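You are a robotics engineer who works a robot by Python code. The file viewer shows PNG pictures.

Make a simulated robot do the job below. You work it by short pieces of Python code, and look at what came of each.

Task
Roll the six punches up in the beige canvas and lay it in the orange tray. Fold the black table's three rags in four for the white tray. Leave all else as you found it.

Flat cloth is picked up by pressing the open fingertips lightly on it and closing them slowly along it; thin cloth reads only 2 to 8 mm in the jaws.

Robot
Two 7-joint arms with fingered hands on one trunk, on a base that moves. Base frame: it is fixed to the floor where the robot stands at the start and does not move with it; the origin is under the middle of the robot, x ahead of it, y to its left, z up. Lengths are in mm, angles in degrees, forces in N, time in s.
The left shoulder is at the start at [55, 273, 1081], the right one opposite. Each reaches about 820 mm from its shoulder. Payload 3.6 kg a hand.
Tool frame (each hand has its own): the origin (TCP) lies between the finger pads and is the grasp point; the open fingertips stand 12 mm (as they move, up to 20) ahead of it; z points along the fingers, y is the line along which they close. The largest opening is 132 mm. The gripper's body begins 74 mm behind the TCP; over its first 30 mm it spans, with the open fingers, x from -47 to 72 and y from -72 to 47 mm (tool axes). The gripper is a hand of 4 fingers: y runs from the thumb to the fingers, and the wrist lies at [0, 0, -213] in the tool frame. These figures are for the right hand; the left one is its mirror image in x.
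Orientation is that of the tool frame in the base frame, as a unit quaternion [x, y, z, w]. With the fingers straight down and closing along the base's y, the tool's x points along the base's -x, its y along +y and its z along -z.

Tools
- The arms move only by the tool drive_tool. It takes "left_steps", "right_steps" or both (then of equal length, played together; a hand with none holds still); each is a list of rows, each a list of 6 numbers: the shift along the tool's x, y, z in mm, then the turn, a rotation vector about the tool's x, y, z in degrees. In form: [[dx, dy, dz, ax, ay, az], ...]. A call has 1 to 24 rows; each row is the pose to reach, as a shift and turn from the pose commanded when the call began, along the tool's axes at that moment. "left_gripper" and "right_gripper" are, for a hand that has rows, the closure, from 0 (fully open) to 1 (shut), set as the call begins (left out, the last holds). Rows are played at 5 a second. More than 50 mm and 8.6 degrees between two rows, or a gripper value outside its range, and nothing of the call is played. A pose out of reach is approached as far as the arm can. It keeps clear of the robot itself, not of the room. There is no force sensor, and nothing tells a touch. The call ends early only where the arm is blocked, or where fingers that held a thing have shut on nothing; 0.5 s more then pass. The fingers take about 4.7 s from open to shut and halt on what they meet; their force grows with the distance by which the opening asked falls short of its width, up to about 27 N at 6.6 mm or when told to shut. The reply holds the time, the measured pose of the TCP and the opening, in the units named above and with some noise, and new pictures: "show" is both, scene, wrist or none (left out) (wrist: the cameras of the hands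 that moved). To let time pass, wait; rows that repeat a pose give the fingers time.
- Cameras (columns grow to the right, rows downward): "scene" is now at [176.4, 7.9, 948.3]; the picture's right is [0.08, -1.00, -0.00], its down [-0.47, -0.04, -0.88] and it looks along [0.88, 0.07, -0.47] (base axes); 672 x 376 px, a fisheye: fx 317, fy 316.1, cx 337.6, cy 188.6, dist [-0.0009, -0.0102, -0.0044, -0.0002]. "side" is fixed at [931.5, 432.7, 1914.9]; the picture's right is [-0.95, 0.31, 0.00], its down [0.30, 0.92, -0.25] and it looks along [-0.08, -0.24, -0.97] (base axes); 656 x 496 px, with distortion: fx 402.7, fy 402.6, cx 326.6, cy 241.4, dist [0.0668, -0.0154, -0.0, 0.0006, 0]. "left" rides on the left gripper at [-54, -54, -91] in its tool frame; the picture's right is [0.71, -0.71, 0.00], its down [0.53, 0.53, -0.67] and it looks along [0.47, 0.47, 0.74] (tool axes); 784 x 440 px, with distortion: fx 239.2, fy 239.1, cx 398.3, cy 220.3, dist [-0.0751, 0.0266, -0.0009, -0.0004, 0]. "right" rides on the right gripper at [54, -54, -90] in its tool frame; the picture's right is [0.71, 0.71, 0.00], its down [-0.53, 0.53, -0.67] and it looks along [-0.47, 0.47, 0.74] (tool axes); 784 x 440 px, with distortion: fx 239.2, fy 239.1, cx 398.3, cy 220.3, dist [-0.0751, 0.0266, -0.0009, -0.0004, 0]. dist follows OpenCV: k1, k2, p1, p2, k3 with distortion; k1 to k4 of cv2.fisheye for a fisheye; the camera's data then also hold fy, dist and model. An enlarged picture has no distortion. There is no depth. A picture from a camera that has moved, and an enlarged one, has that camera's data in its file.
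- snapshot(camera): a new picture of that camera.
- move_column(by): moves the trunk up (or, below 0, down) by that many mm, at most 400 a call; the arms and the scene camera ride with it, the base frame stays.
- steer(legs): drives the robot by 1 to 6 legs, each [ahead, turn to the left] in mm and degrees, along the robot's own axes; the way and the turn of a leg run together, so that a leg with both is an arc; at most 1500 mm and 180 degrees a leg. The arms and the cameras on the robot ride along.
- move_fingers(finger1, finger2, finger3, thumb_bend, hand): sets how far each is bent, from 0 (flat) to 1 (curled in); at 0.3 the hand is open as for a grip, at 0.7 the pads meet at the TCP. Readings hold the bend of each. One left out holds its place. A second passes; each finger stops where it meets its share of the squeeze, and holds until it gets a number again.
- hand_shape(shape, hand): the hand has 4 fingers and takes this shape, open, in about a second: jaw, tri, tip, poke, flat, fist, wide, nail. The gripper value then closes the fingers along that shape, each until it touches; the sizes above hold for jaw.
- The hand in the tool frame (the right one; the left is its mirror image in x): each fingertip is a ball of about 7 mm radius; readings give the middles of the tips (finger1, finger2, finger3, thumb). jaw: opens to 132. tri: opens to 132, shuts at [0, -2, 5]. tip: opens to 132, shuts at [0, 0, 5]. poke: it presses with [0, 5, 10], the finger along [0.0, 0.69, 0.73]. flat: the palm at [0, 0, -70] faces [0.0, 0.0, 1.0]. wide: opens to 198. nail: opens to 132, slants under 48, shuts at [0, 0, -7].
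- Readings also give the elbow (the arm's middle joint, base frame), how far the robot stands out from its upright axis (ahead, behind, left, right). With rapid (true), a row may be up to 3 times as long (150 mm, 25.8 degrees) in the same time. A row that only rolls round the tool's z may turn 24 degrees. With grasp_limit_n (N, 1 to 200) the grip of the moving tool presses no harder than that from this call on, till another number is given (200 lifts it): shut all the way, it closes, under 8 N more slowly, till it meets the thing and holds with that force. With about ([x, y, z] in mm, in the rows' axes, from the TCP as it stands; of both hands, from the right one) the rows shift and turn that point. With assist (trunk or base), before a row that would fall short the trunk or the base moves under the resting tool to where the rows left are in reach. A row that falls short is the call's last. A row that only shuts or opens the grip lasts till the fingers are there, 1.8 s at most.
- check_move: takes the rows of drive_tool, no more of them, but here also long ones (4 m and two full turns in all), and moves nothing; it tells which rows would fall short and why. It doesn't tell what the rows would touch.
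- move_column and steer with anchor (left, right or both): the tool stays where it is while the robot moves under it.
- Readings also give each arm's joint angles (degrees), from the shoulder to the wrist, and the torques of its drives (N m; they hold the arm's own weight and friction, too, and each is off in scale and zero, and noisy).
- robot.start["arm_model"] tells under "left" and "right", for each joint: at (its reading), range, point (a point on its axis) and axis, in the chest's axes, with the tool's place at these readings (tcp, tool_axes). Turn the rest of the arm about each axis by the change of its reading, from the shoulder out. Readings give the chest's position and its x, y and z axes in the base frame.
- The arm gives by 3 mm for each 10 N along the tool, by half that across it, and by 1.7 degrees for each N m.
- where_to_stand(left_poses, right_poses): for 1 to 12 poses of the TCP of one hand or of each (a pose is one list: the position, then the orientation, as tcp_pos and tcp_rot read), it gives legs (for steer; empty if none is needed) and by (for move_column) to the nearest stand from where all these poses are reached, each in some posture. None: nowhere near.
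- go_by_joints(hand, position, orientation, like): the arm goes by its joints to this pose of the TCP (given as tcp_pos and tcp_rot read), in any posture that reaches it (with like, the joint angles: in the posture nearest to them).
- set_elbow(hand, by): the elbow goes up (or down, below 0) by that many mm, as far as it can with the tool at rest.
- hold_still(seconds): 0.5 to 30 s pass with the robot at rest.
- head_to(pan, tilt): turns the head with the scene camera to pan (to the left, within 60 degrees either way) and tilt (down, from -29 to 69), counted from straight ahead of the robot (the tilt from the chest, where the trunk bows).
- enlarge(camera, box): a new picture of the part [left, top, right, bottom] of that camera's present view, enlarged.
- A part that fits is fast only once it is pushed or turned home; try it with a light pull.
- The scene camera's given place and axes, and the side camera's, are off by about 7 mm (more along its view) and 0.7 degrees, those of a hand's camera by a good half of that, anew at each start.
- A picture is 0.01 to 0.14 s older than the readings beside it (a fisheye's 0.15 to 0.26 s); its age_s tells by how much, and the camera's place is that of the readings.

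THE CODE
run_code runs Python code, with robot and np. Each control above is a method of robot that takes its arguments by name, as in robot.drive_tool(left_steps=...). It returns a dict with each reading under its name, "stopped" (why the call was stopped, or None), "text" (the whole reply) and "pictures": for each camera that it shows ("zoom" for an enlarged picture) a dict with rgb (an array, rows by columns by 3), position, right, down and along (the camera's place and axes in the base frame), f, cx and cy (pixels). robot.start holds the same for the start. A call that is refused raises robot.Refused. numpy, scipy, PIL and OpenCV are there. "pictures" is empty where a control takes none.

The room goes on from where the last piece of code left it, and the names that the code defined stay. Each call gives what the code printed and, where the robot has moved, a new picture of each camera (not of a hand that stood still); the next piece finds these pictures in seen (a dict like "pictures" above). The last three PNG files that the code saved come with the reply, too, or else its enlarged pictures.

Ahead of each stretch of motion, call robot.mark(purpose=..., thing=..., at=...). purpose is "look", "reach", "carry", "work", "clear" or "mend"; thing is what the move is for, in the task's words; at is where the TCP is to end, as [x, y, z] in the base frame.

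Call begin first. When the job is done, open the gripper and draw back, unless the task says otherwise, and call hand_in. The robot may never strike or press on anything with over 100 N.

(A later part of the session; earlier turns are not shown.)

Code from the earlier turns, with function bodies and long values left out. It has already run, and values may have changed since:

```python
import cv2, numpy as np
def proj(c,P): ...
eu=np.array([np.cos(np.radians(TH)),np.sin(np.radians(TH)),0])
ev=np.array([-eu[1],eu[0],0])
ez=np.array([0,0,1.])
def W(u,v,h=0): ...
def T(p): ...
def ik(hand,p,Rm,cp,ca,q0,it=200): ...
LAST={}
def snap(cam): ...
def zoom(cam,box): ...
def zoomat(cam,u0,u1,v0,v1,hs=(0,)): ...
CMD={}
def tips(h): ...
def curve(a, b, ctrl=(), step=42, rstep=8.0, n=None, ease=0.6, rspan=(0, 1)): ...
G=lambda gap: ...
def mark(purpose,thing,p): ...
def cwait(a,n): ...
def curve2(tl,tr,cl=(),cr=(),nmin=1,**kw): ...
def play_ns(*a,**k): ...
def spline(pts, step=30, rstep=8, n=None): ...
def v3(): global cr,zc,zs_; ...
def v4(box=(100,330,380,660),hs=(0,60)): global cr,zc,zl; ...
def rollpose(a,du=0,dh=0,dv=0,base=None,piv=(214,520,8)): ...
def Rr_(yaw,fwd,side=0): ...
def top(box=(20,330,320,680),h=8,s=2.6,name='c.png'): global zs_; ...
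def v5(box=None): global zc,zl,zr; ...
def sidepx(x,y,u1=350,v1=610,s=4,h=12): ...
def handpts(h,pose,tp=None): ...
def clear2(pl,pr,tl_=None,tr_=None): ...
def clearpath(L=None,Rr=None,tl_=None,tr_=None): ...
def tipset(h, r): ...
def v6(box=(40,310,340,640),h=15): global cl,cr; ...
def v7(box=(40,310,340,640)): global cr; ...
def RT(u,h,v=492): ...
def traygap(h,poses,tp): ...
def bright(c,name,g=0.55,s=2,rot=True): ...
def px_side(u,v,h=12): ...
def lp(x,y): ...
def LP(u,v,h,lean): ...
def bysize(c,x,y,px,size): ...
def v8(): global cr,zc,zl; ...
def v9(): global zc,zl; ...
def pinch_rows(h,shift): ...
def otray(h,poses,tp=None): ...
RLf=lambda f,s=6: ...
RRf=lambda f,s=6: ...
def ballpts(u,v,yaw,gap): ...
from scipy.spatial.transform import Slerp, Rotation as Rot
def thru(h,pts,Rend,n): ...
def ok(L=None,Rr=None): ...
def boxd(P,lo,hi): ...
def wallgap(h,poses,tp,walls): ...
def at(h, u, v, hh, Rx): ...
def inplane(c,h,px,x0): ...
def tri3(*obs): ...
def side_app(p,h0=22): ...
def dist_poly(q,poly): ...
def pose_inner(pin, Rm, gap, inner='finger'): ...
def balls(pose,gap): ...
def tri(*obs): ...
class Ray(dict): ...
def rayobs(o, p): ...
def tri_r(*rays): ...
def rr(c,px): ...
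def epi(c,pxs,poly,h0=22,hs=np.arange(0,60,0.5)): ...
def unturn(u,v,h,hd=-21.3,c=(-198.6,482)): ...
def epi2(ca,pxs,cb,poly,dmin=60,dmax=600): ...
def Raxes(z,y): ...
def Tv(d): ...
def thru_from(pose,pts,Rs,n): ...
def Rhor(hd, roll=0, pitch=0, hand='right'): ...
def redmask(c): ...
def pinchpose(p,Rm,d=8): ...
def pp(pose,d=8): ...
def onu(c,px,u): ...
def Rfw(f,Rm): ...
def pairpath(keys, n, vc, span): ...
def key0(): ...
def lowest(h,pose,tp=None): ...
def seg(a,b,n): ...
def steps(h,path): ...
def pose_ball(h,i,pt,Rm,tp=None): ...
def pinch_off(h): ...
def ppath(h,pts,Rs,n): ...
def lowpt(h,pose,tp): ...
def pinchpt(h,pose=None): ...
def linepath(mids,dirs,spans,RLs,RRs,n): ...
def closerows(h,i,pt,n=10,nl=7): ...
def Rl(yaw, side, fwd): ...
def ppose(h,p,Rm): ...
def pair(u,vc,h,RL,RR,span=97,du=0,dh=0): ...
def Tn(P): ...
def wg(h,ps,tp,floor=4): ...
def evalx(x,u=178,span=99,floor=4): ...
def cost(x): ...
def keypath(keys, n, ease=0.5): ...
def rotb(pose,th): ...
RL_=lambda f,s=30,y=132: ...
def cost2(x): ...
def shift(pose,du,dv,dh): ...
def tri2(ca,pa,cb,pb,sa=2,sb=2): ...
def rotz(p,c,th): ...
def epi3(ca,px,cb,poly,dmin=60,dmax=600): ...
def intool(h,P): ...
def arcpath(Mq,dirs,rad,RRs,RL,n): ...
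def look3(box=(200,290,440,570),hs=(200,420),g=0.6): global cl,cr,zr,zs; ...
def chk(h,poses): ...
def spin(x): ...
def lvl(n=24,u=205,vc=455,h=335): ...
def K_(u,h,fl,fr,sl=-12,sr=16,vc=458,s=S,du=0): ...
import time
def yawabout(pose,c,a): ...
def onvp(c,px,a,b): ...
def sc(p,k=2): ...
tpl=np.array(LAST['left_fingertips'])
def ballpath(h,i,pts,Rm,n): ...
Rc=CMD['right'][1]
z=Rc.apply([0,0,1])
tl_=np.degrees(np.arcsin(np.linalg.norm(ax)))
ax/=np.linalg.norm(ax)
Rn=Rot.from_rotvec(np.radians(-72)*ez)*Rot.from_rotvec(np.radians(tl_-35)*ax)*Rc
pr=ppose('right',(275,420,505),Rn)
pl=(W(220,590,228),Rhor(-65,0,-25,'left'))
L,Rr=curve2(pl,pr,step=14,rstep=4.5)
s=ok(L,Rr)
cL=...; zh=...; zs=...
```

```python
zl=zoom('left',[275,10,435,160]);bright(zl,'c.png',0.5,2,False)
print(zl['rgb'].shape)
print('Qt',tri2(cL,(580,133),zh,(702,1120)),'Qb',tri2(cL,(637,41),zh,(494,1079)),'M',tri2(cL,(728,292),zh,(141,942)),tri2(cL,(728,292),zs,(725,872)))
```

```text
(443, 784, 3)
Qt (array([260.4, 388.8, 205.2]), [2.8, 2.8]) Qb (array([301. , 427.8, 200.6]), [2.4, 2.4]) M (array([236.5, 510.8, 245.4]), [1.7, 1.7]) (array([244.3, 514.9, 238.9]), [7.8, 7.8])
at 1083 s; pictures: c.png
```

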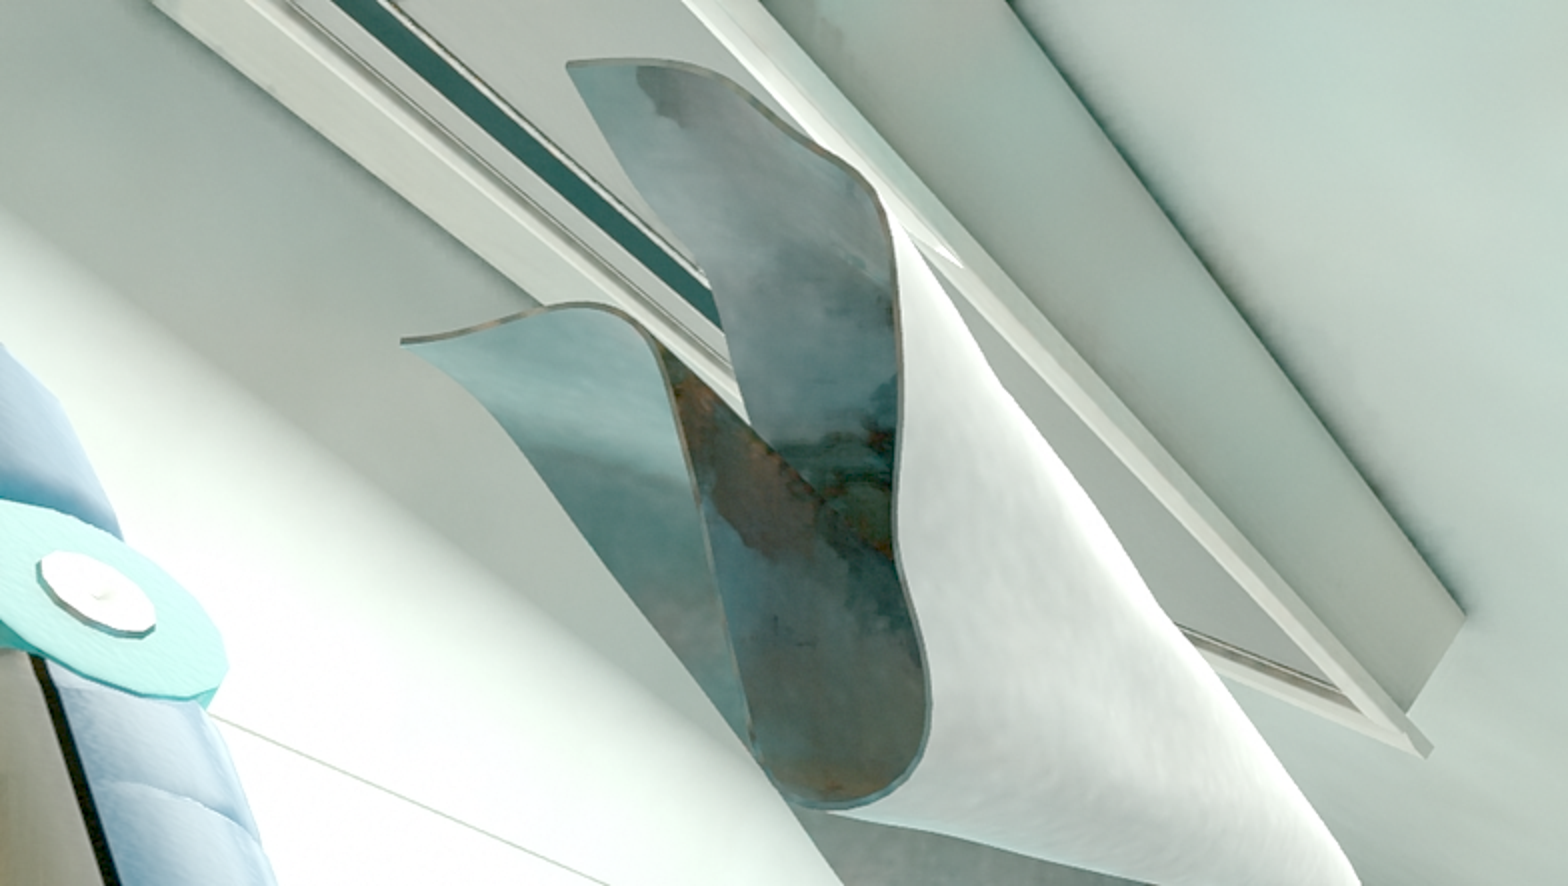

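```python
hem=[(400,342),(450,333),(500,320),(545,308),(580,303),(615,310),(645,330),(665,365),(680,420),(700,500),(720,600),(738,690),(755,750),(780,788),(810,804),(845,806),(885,792),(915,763),(930,715),(925,650),(908,600),(896,540),(897,470),(902,390),(897,300),(885,215),(860,175),(815,145),(770,110),(725,77),(680,63),(620,61),(567,65)]
Np=W(*pinchpt('right'))
def onsph(o,d,c,r):
    b=d@(o-c); D=b*b-((o-c)@(o-c)-r*r); return o+d*(-b-np.sqrt(max(D,0)))
x=np.abs(np.linspace(-147,147,len(hem)))
for it in range(8):
    P=np.array([onsph(*rr(zl,(a/2,b/2)),Np,np.hypot(277,0.85*xx)) for (a,b),xx in zip(hem,x)])
    s=np.r_[0,np.cumsum(np.linalg.norm(np.diff(P,axis=0),axis=1))]; x=np.abs(s/s[-1]-0.5)*294
print(s[-1])
for p,ss,q,q2 in zip(Tn(P),s,proj(zh,P)*2,proj(zs,P)*2): print(p.round(0),round(ss),q.round(0),q2.round(0))
```

```text
276.8738246540608
[259. 406. 202.] 0 [ 620. 1123.] [621. 489.]
[264. 413. 206.] 9 [ 585. 1098.] [605. 511.]
[269. 422. 209.] 20 [ 540. 1079.] [590. 546.]
[274. 429. 211.] 29 [ 506. 1062.] [576. 571.]
[277. 435. 213.] 36 [ 480. 1049.] [567. 592.]
[278. 442. 216.] 43 [ 452. 1037.] [566. 615.]
[277. 448. 218.] 50 [ 424. 1028.] [572. 638.]
[275. 454. 220.] 57 [ 402. 1021.] [588. 657.]
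[269. 460. 223.] 65 [ 379. 1016.] [614. 675.]
[261. 468. 227.] 77 [ 346. 1008.] [654. 699.]
[251. 477. 232.] 92 [308. 999.] [704. 725.]
[242. 485. 236.] 105 [272. 989.] [750. 748.]
[236. 491. 239.] 114 [243. 981.] [780. 767.]
[234. 497. 242.] 121 [212. 971.] [796. 788.]
[234. 503. 244.] 127 [185. 961.] [798. 810.]
[236. 508. 245.] 133 [159. 951.] [792. 831.]
[241. 513. 246.] 139 [137. 940.] [776. 853.]
[246. 515. 246.] 145 [128. 934.] [754. 866.]
[253. 515. 245.] 152 [134. 933.] [726. 867.]
[259. 510. 243.] 160 [157. 939.] [693. 854.]
[263. 505. 240.] 167 [181. 946.] [670. 837.]
[269. 500. 238.] 175 [205. 952.] [642. 821.]
[277. 496. 236.] 184 [223. 955.] [607. 811.]
[285. 492. 233.] 194 [240. 957.] [567. 802.]
[294. 486. 230.] 205 [264. 961.] [524. 785.]
[303. 480. 227.] 216 [290. 966.] [484. 765.]
[306. 474. 224.] 223 [312. 974.] [468. 745.]
[306. 466. 221.] 231 [342. 986.] [460. 719.]
[308. 458. 217.] 241 [373. 999.] [449. 690.]
[309. 449. 214.] 250 [ 405. 1012.] [439. 661.]
[308. 442. 210.] 258 [ 433. 1025.] [438. 636.]
[305. 433. 206.] 268 [ 467. 1044.] [446. 607.]
[302. 426. 202.] 277 [ 496. 1062.] [457. 584.]
at 1083 s; pictures: none, as the robot has not moved
```

```python
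RM=Rhor(-48,0,-22,'left')
zM=Tv(RM.apply([0,0,1])); pM=np.array([249,497,257.])
g=48; tp2=tipset('left',[93,g/2+7,93,g/2+7])
p0=pinchpose(pM-zM*38,RM,5); p1=pinchpose(pM,RM,5)
L=curve(CMD['left'],p0,step=18,rstep=5)
c=[round(wg('left',p,tp2,0)) for p in L+[p1]];s=chk('left',L+[p1]);print(c,s)
if min(c)>10 and 'every' in s:
    play_ns(L,None,gl=G(g)); time.sleep(0.5)
    zl=zoom('left',[280,100,480,290]);bright(zl,'c.png',0.5,2,False)
    zs=zoomat('side',180,310,450,570,hs=(230,280)); bright(zs,'a.png',0.8,2,False)
    zh=zoomat('scene',200,290,450,570,hs=(215,300)); bright(zh,'b.png',0.6,1,False)
    print(T(tips('left')).round(0),proj(zs,tips('left'))*2)
```

```text
[41, 44, 51, 62, 85] every row is in reach
left tcp [222.5 526.6 241.1] err [ 0.2 -0.1  0. ] rot err 0.1 gap 47.2 tip h [153.8 241.8 326.3 242.5] q [ 29.  21. -50. 105.   9.  10. -61.]
[[242. 505. 154.]
 [202. 503. 242.]
 [193. 559. 326.]
 [248. 543. 243.]] [[ 573.9  636.3]
 [ 892.4  456.5]
 [1113.8  670.7]
 [ 632.1  740.5]]
at 1085 s; pictures: scene, left, side, c.png, a.png, b.png
```

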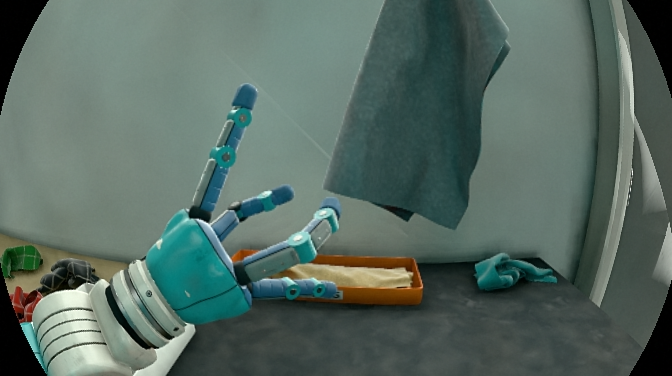

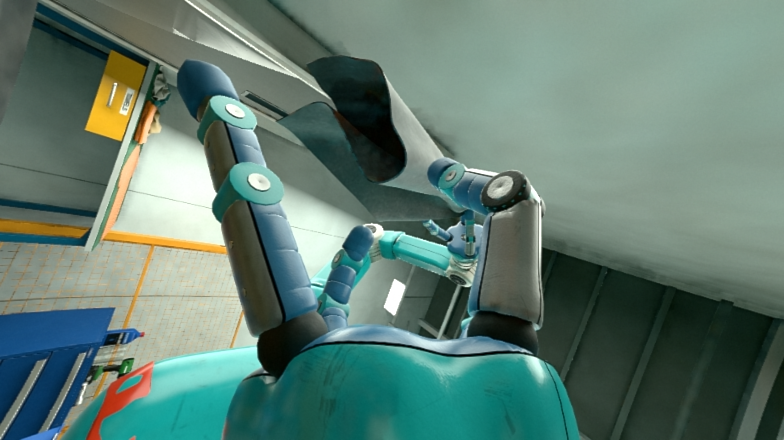

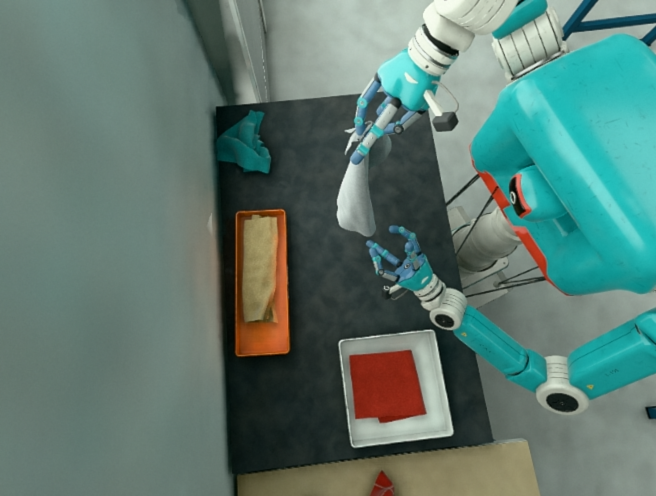

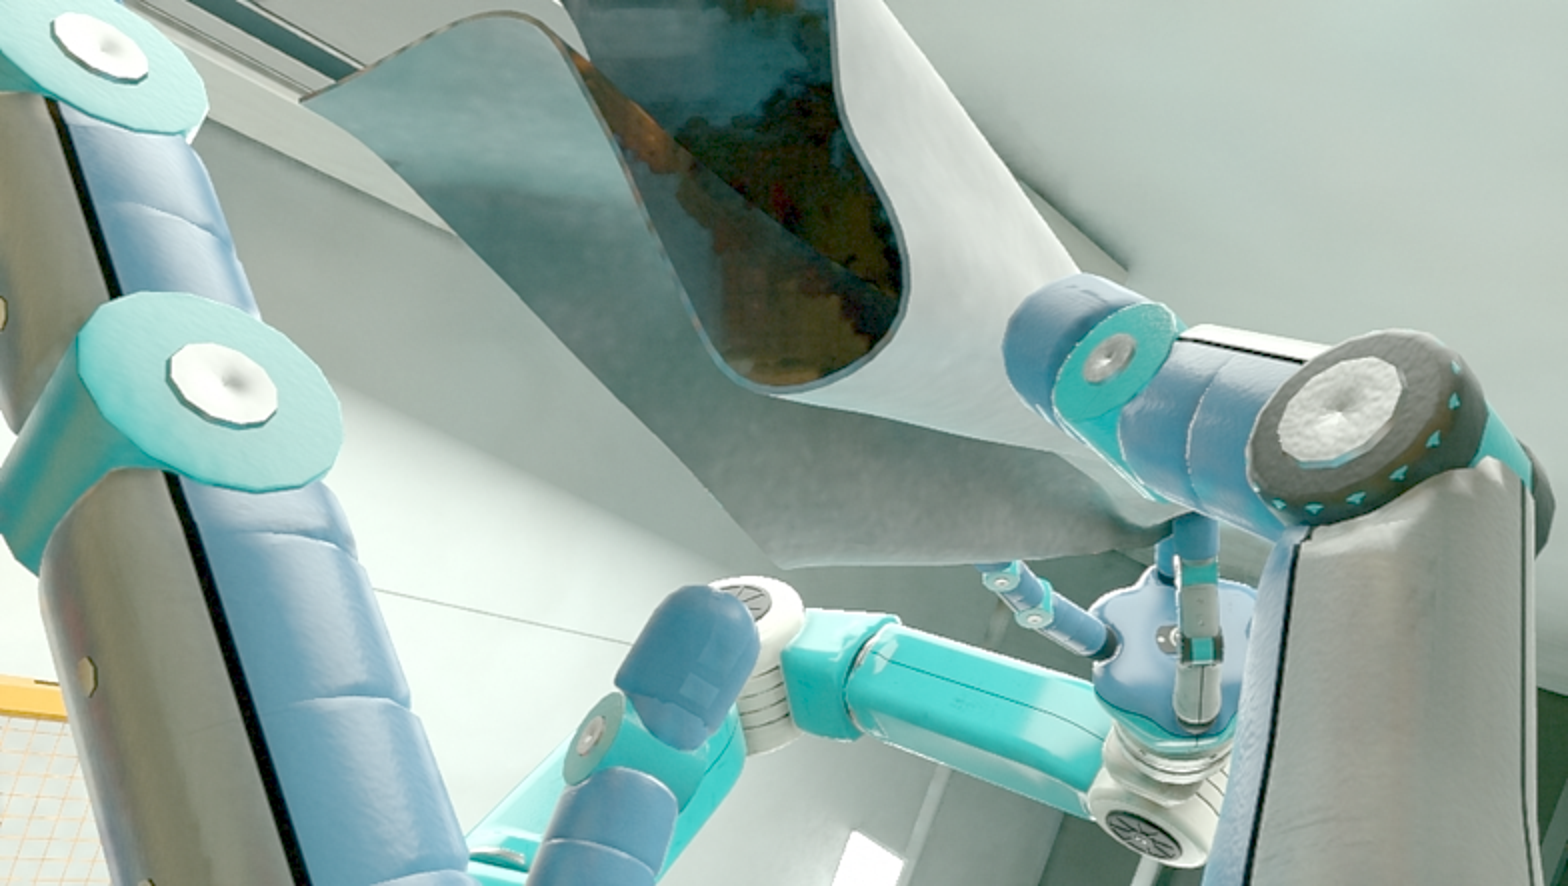

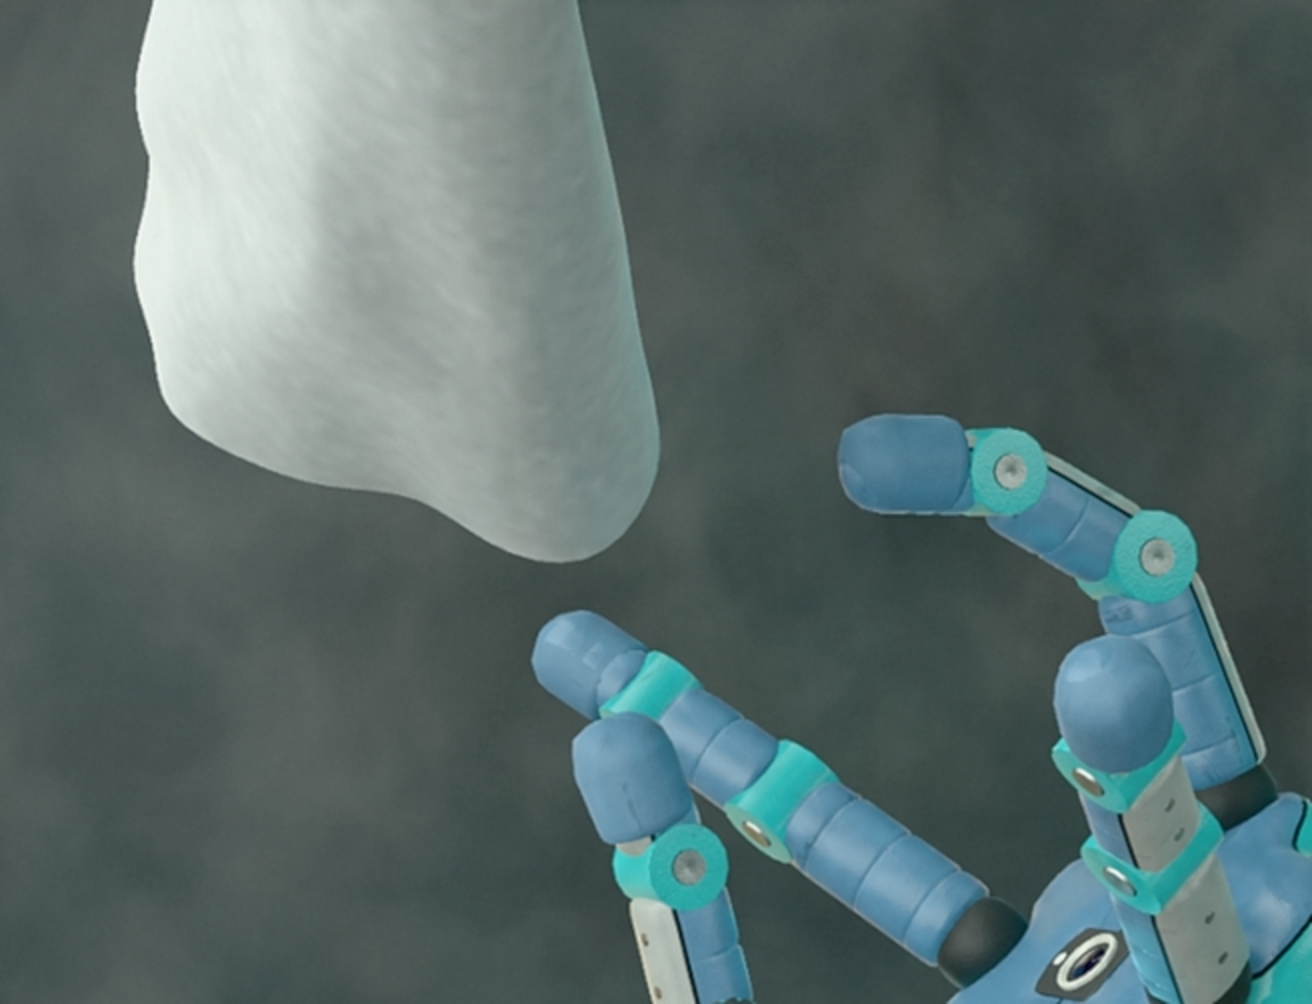

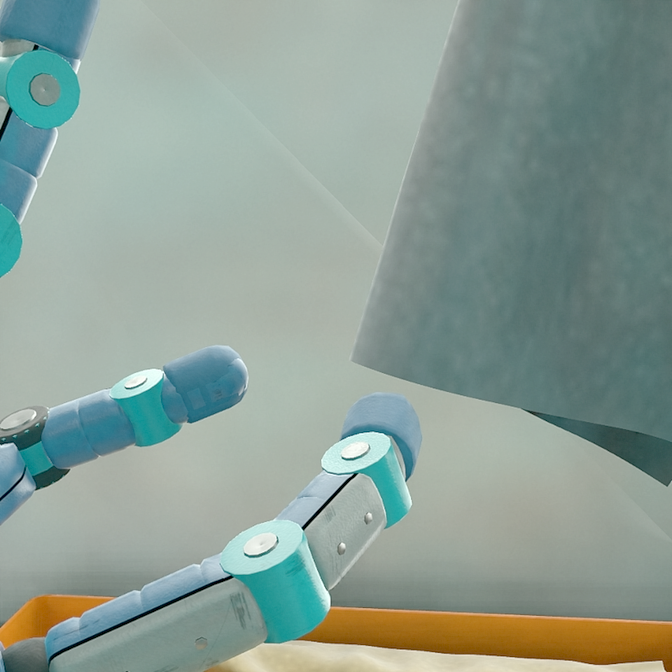

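```python
print('side'); epi2(zs,sc([(640,370),(660,440),(645,505),(605,550),(560,562),(500,545),(450,513),(410,496)]),zl,sc([(620,150),(660,250),(695,325),(725,372),(775,393),(830,380),(880,345),(907,290),(895,215),(850,130),(835,50)]),700,1100)
print(tri2(zl,(790,392),zh,(704,722)))
```

```text
side
(320.0, 185.0) 0.1 [241.8 489.2 258.5]
(330.0, 220.0) 0.0 [236.6 494.4 235.8]
(322.5, 252.5) 0.3 [238.6 501.8 225.1]
(302.5, 275.0) 0.4 [244.3 505.7 214.4]
(280.0, 281.0) 0.1 [255.6 513.8 241.4]
(250.0, 272.5) 0.1 [263.8 508.8 236.3]
(225.0, 256.5) 0.7 [270.7 502.4 234.5]
(205.0, 248.0) 0.2 [276.5 498.8 233.7]
(array([236.2, 507.4, 243.4]), [4.2, 4.2])
at 1085 s; pictures: none, as the robot has not moved
```

```python
pM=np.array([253,494,257.]); p1=pinchpose(pM,RM,5)
L=curve(CMD['left'],p1,step=12)
play_ns(L,None,quiet=True)
zs=zoomat('side',200,300,460,550,hs=(230,280)); bright(zs,'a.png',0.8,1,False)
play_ns([p1]*10,None,gl=1)
print(np.round(LAST['left_fingertips'],1))
zl=zoom('left',[300,110,480,290]);bright(zl,'c.png',0.5,2,False)
zh=zoomat('scene',200,320,370,550,hs=(190,300)); bright(zh,'b.png',0.6,2,False)
```

```text
left tcp [248.8 497.1 255. ] err [-1.1 -0.3 -0.1] rot err 0.1 gap 0.0 tip h [181.3 258.6 326.5 257.9] q [ 34.  15. -50.  99.   8.   8. -61.]
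[[-80.3  -0.4   2. ]
 [ -0.2   5.8  10. ]
 [ 75.9   0.3   3. ]
 [  0.   -7.6   7.7]]
at 1090 s; pictures: scene, left, side, a.png, c.png, b.png
```

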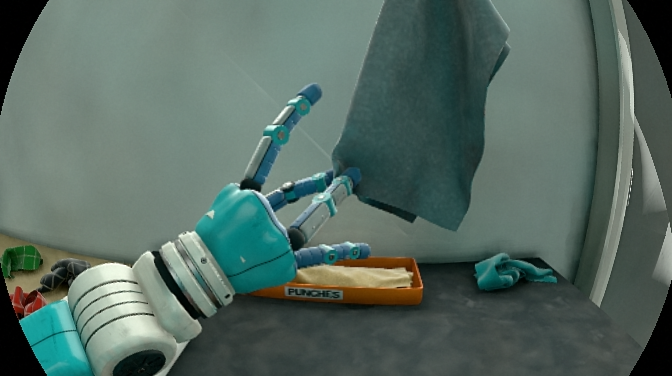

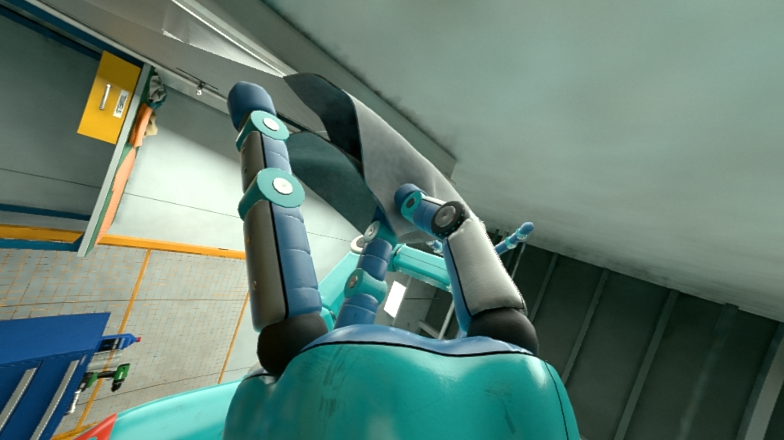

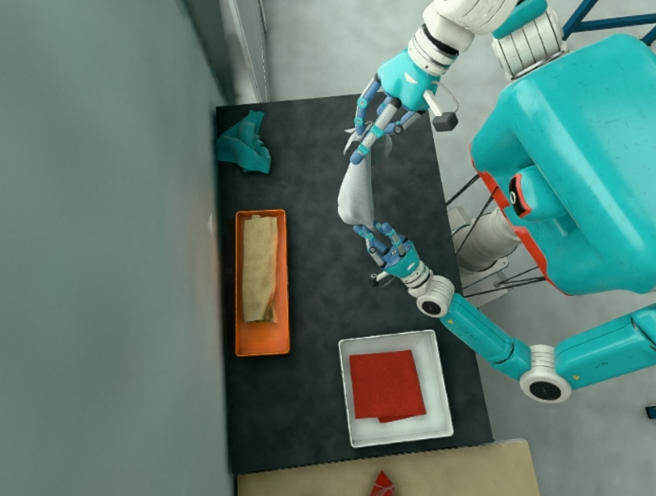

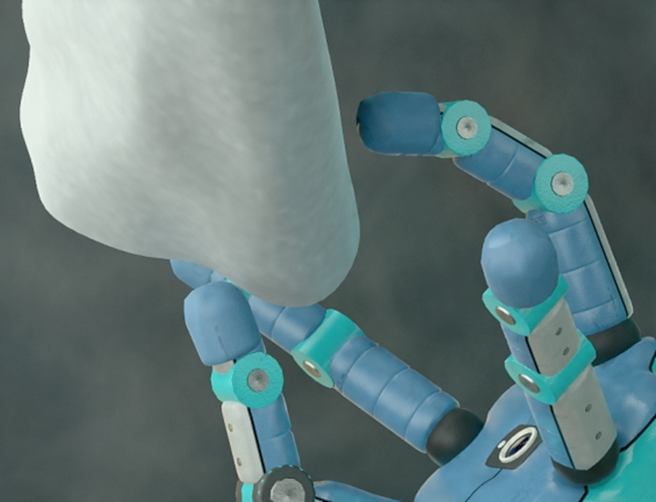

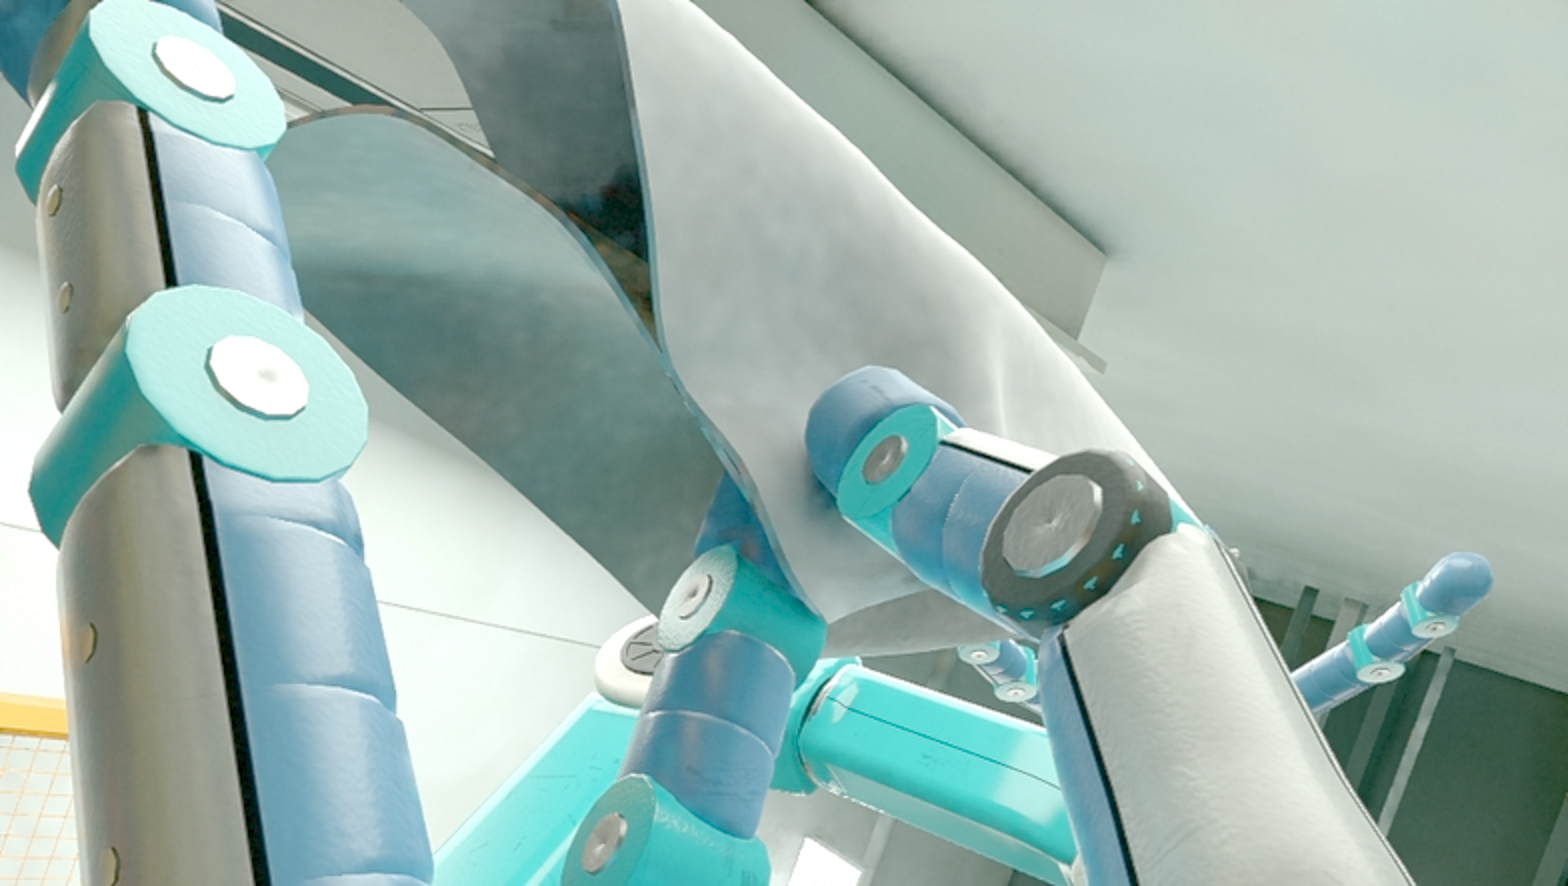

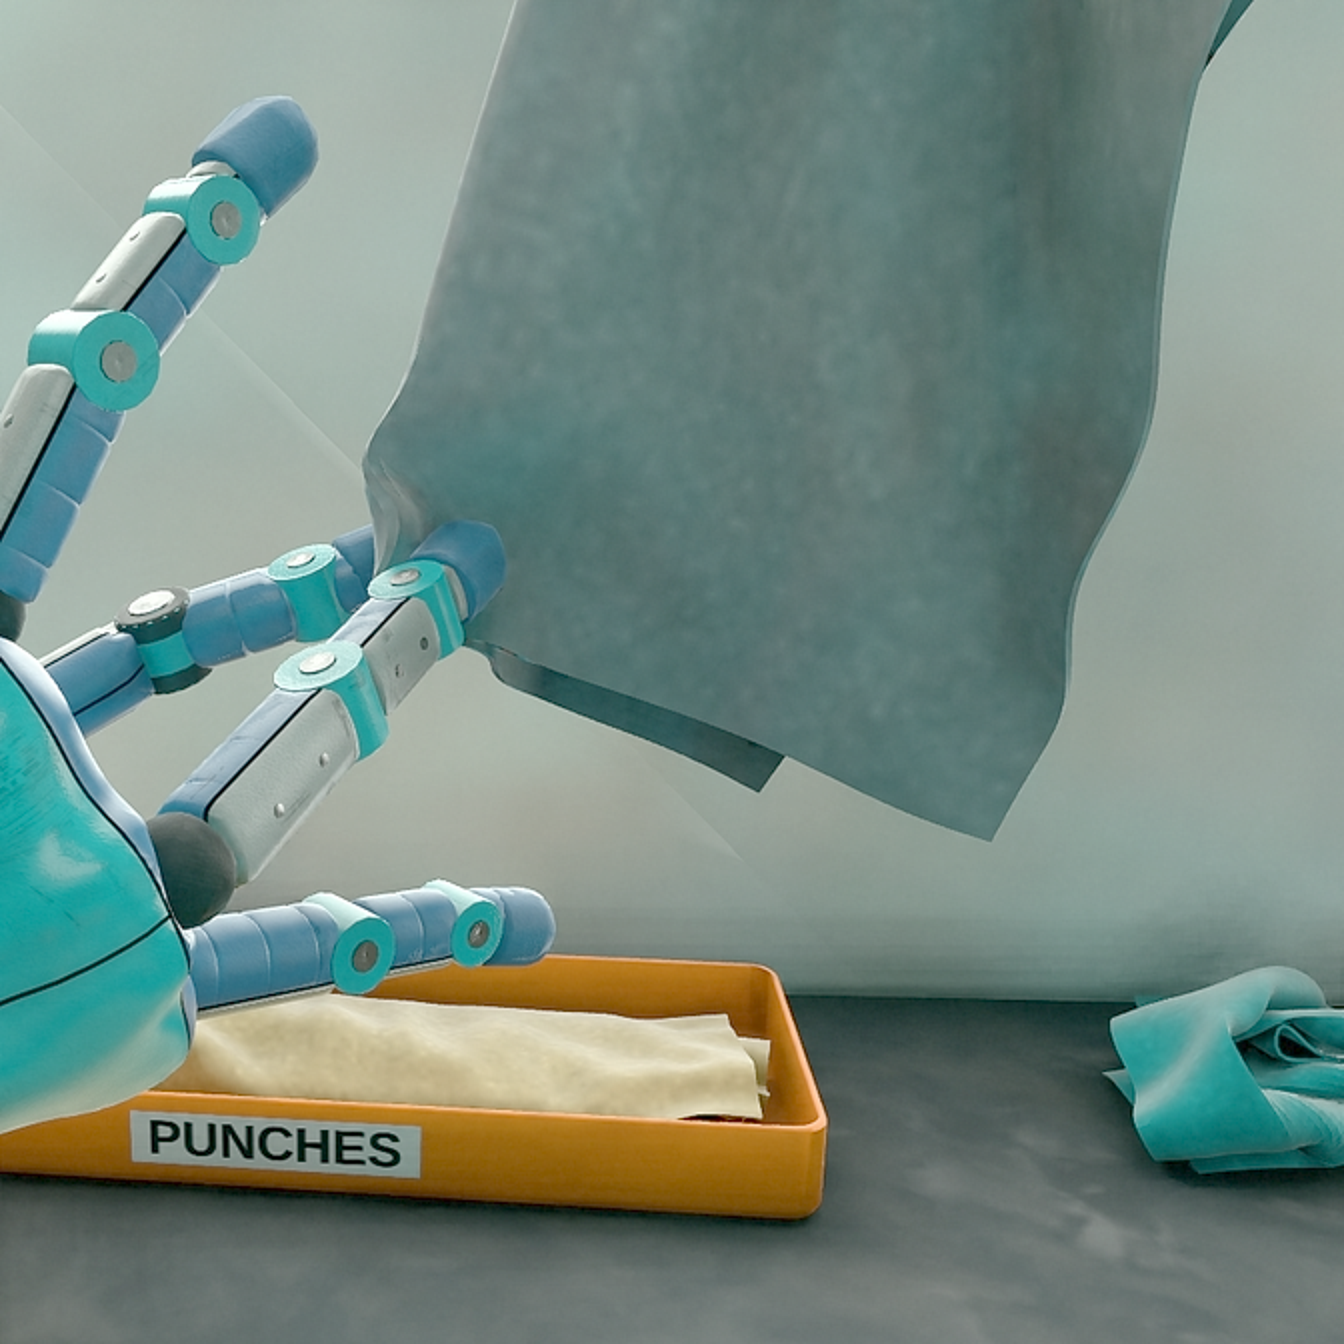

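```python
RLf_=Rhor(-84,0,42,'left'); RRf_=Rhor(88,180,15,'right')
sr_=Slerp([0,1],Rot.concatenate([CMD['right'][1],RRf_]))
L,Rr=linepath([(272,455,335),(290,452,235)],[(-0.08,0.75,-0.65),(0,1,0)],[254,254],[Rhor(-70,0,5,'left'),RLf_],[sr_(0.5),RRf_],20)
print(steps('left',L),steps('right',Rr),ok(L,Rr)[:200])
def qtrack(h,path,every=3):
    cp=np.array(LAST['chest position']);ca=LAST['chest axes'];q=np.array(LAST[h+'_joint angles'])
    for i,(p,Rm) in enumerate(path):
        q,e=ik(h,p,Rm,cp,ca,q)
        if i%every==every-1 or i==len(path)-1: print(h,i,T(p).round(0),q.round(0),round(e,1))
qtrack('left',L,4);qtrack('right',Rr,4)
```

```text
(np.float64(9.5), np.float64(5.8)) (np.float64(17.9), np.float64(5.1)) every row is in reach
left fingertips at the last pose, as now bent (base frame): [[827.0, 373.0, 1026.0], [815.0, 315.0, 1080.0], [816.0, 269.0, 1142.0], [828.0, 315.0, 1082.0]]
right fingertips at t
left 3 [253. 532. 251.] [ 53.  34. -64. 100.  16.  12. -46.] 0.1
left 7 [259. 563. 253.] [ 80.  43. -88.  93.  17.  27. -26.] 0.0
left 11 [269. 579. 249.] [  95.   42. -101.   87.   12.   34.  -15.] 0.0
left 15 [280. 585. 244.] [ 105.   36. -111.   79.    7.   42.   -6.] 0.0
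left 19 [288. 585. 241.] [ 110.   30. -116.   71.    3.   49.   -1.] 0.0
right 3 [271. 385. 471.] [135.  90. -95. 123. 110. -62. 111.] 0.0
right 7 [276. 351. 410.] [ 122.  107. -100.  131.  118.  -40.   84.] 0.2
right 11 [279. 332. 344.] [ 112.  111. -110.  131.  144.  -26.   41.] 0.1
right 15 [282. 322. 283.] [  6.  99. -14. 123. 162. -30.  12.] 0.3
right 19 [284. 319. 237.] [  6.  86. -18. 116. 159. -38.   3.] 0.0
at 1090 s; pictures: scene, side
```

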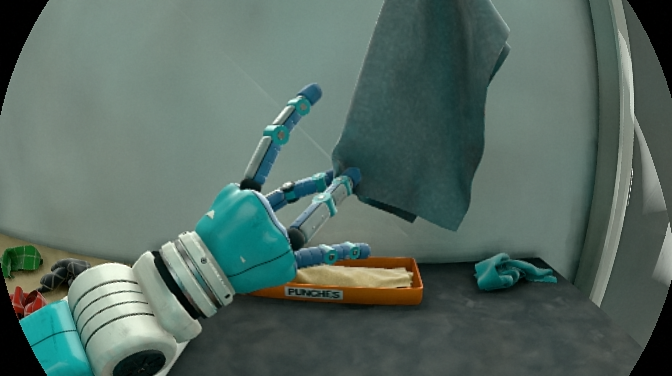

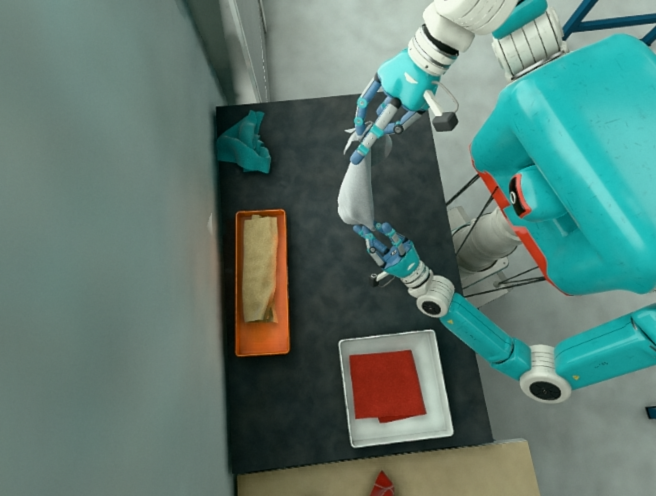

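```python
RRf_=Rhor(84,180,24,'right')
sr_=Slerp([0,1],Rot.concatenate([CMD['right'][1],RRf_]))
L,Rr=linepath([(272,455,335),(290,452,240)],[(-0.08,0.75,-0.65),(0,1,0)],[254,254],[Rhor(-70,0,5,'left'),RLf_],[sr_(0.5),RRf_],18)
s=ok(L,Rr);print(s[:80])
mark('mend','grey rag',L[-1][0])
if 'every' in s:
    play_ns(L,Rr); time.sleep(1.5)
    zh=zoomat('scene',270,310,290,620,hs=(70,280)); bright(zh,'b.png',0.6,2,False)
    cL=snap('left');bright(cL,'c.png',0.6,2,False)
    cR=snap('right');bright(cR,'a.png',0.6,2,False)
```

```text
every row is in reach
left fingertips at the last pose, as now bent (base frame)
left tcp [287.7 585.4 246.6] err [-0.8  0.   0.6] rot err 0.2 gap 0.0 tip h [185.6 239.8 300.3 242.1] q [ 110.   31. -116.   72.    3.   50.   -0.]
right tcp [284.1 319.8 242.8] err [0.1 0.4 0.2] rot err 0.5 gap 0.0 tip h [310.1 240.  171.9 240.9] q [  4.  58.  10. 122. 107. -62.  51.]
at 1096 s; pictures: scene, right, left, side, b.png, c.png, a.png
```

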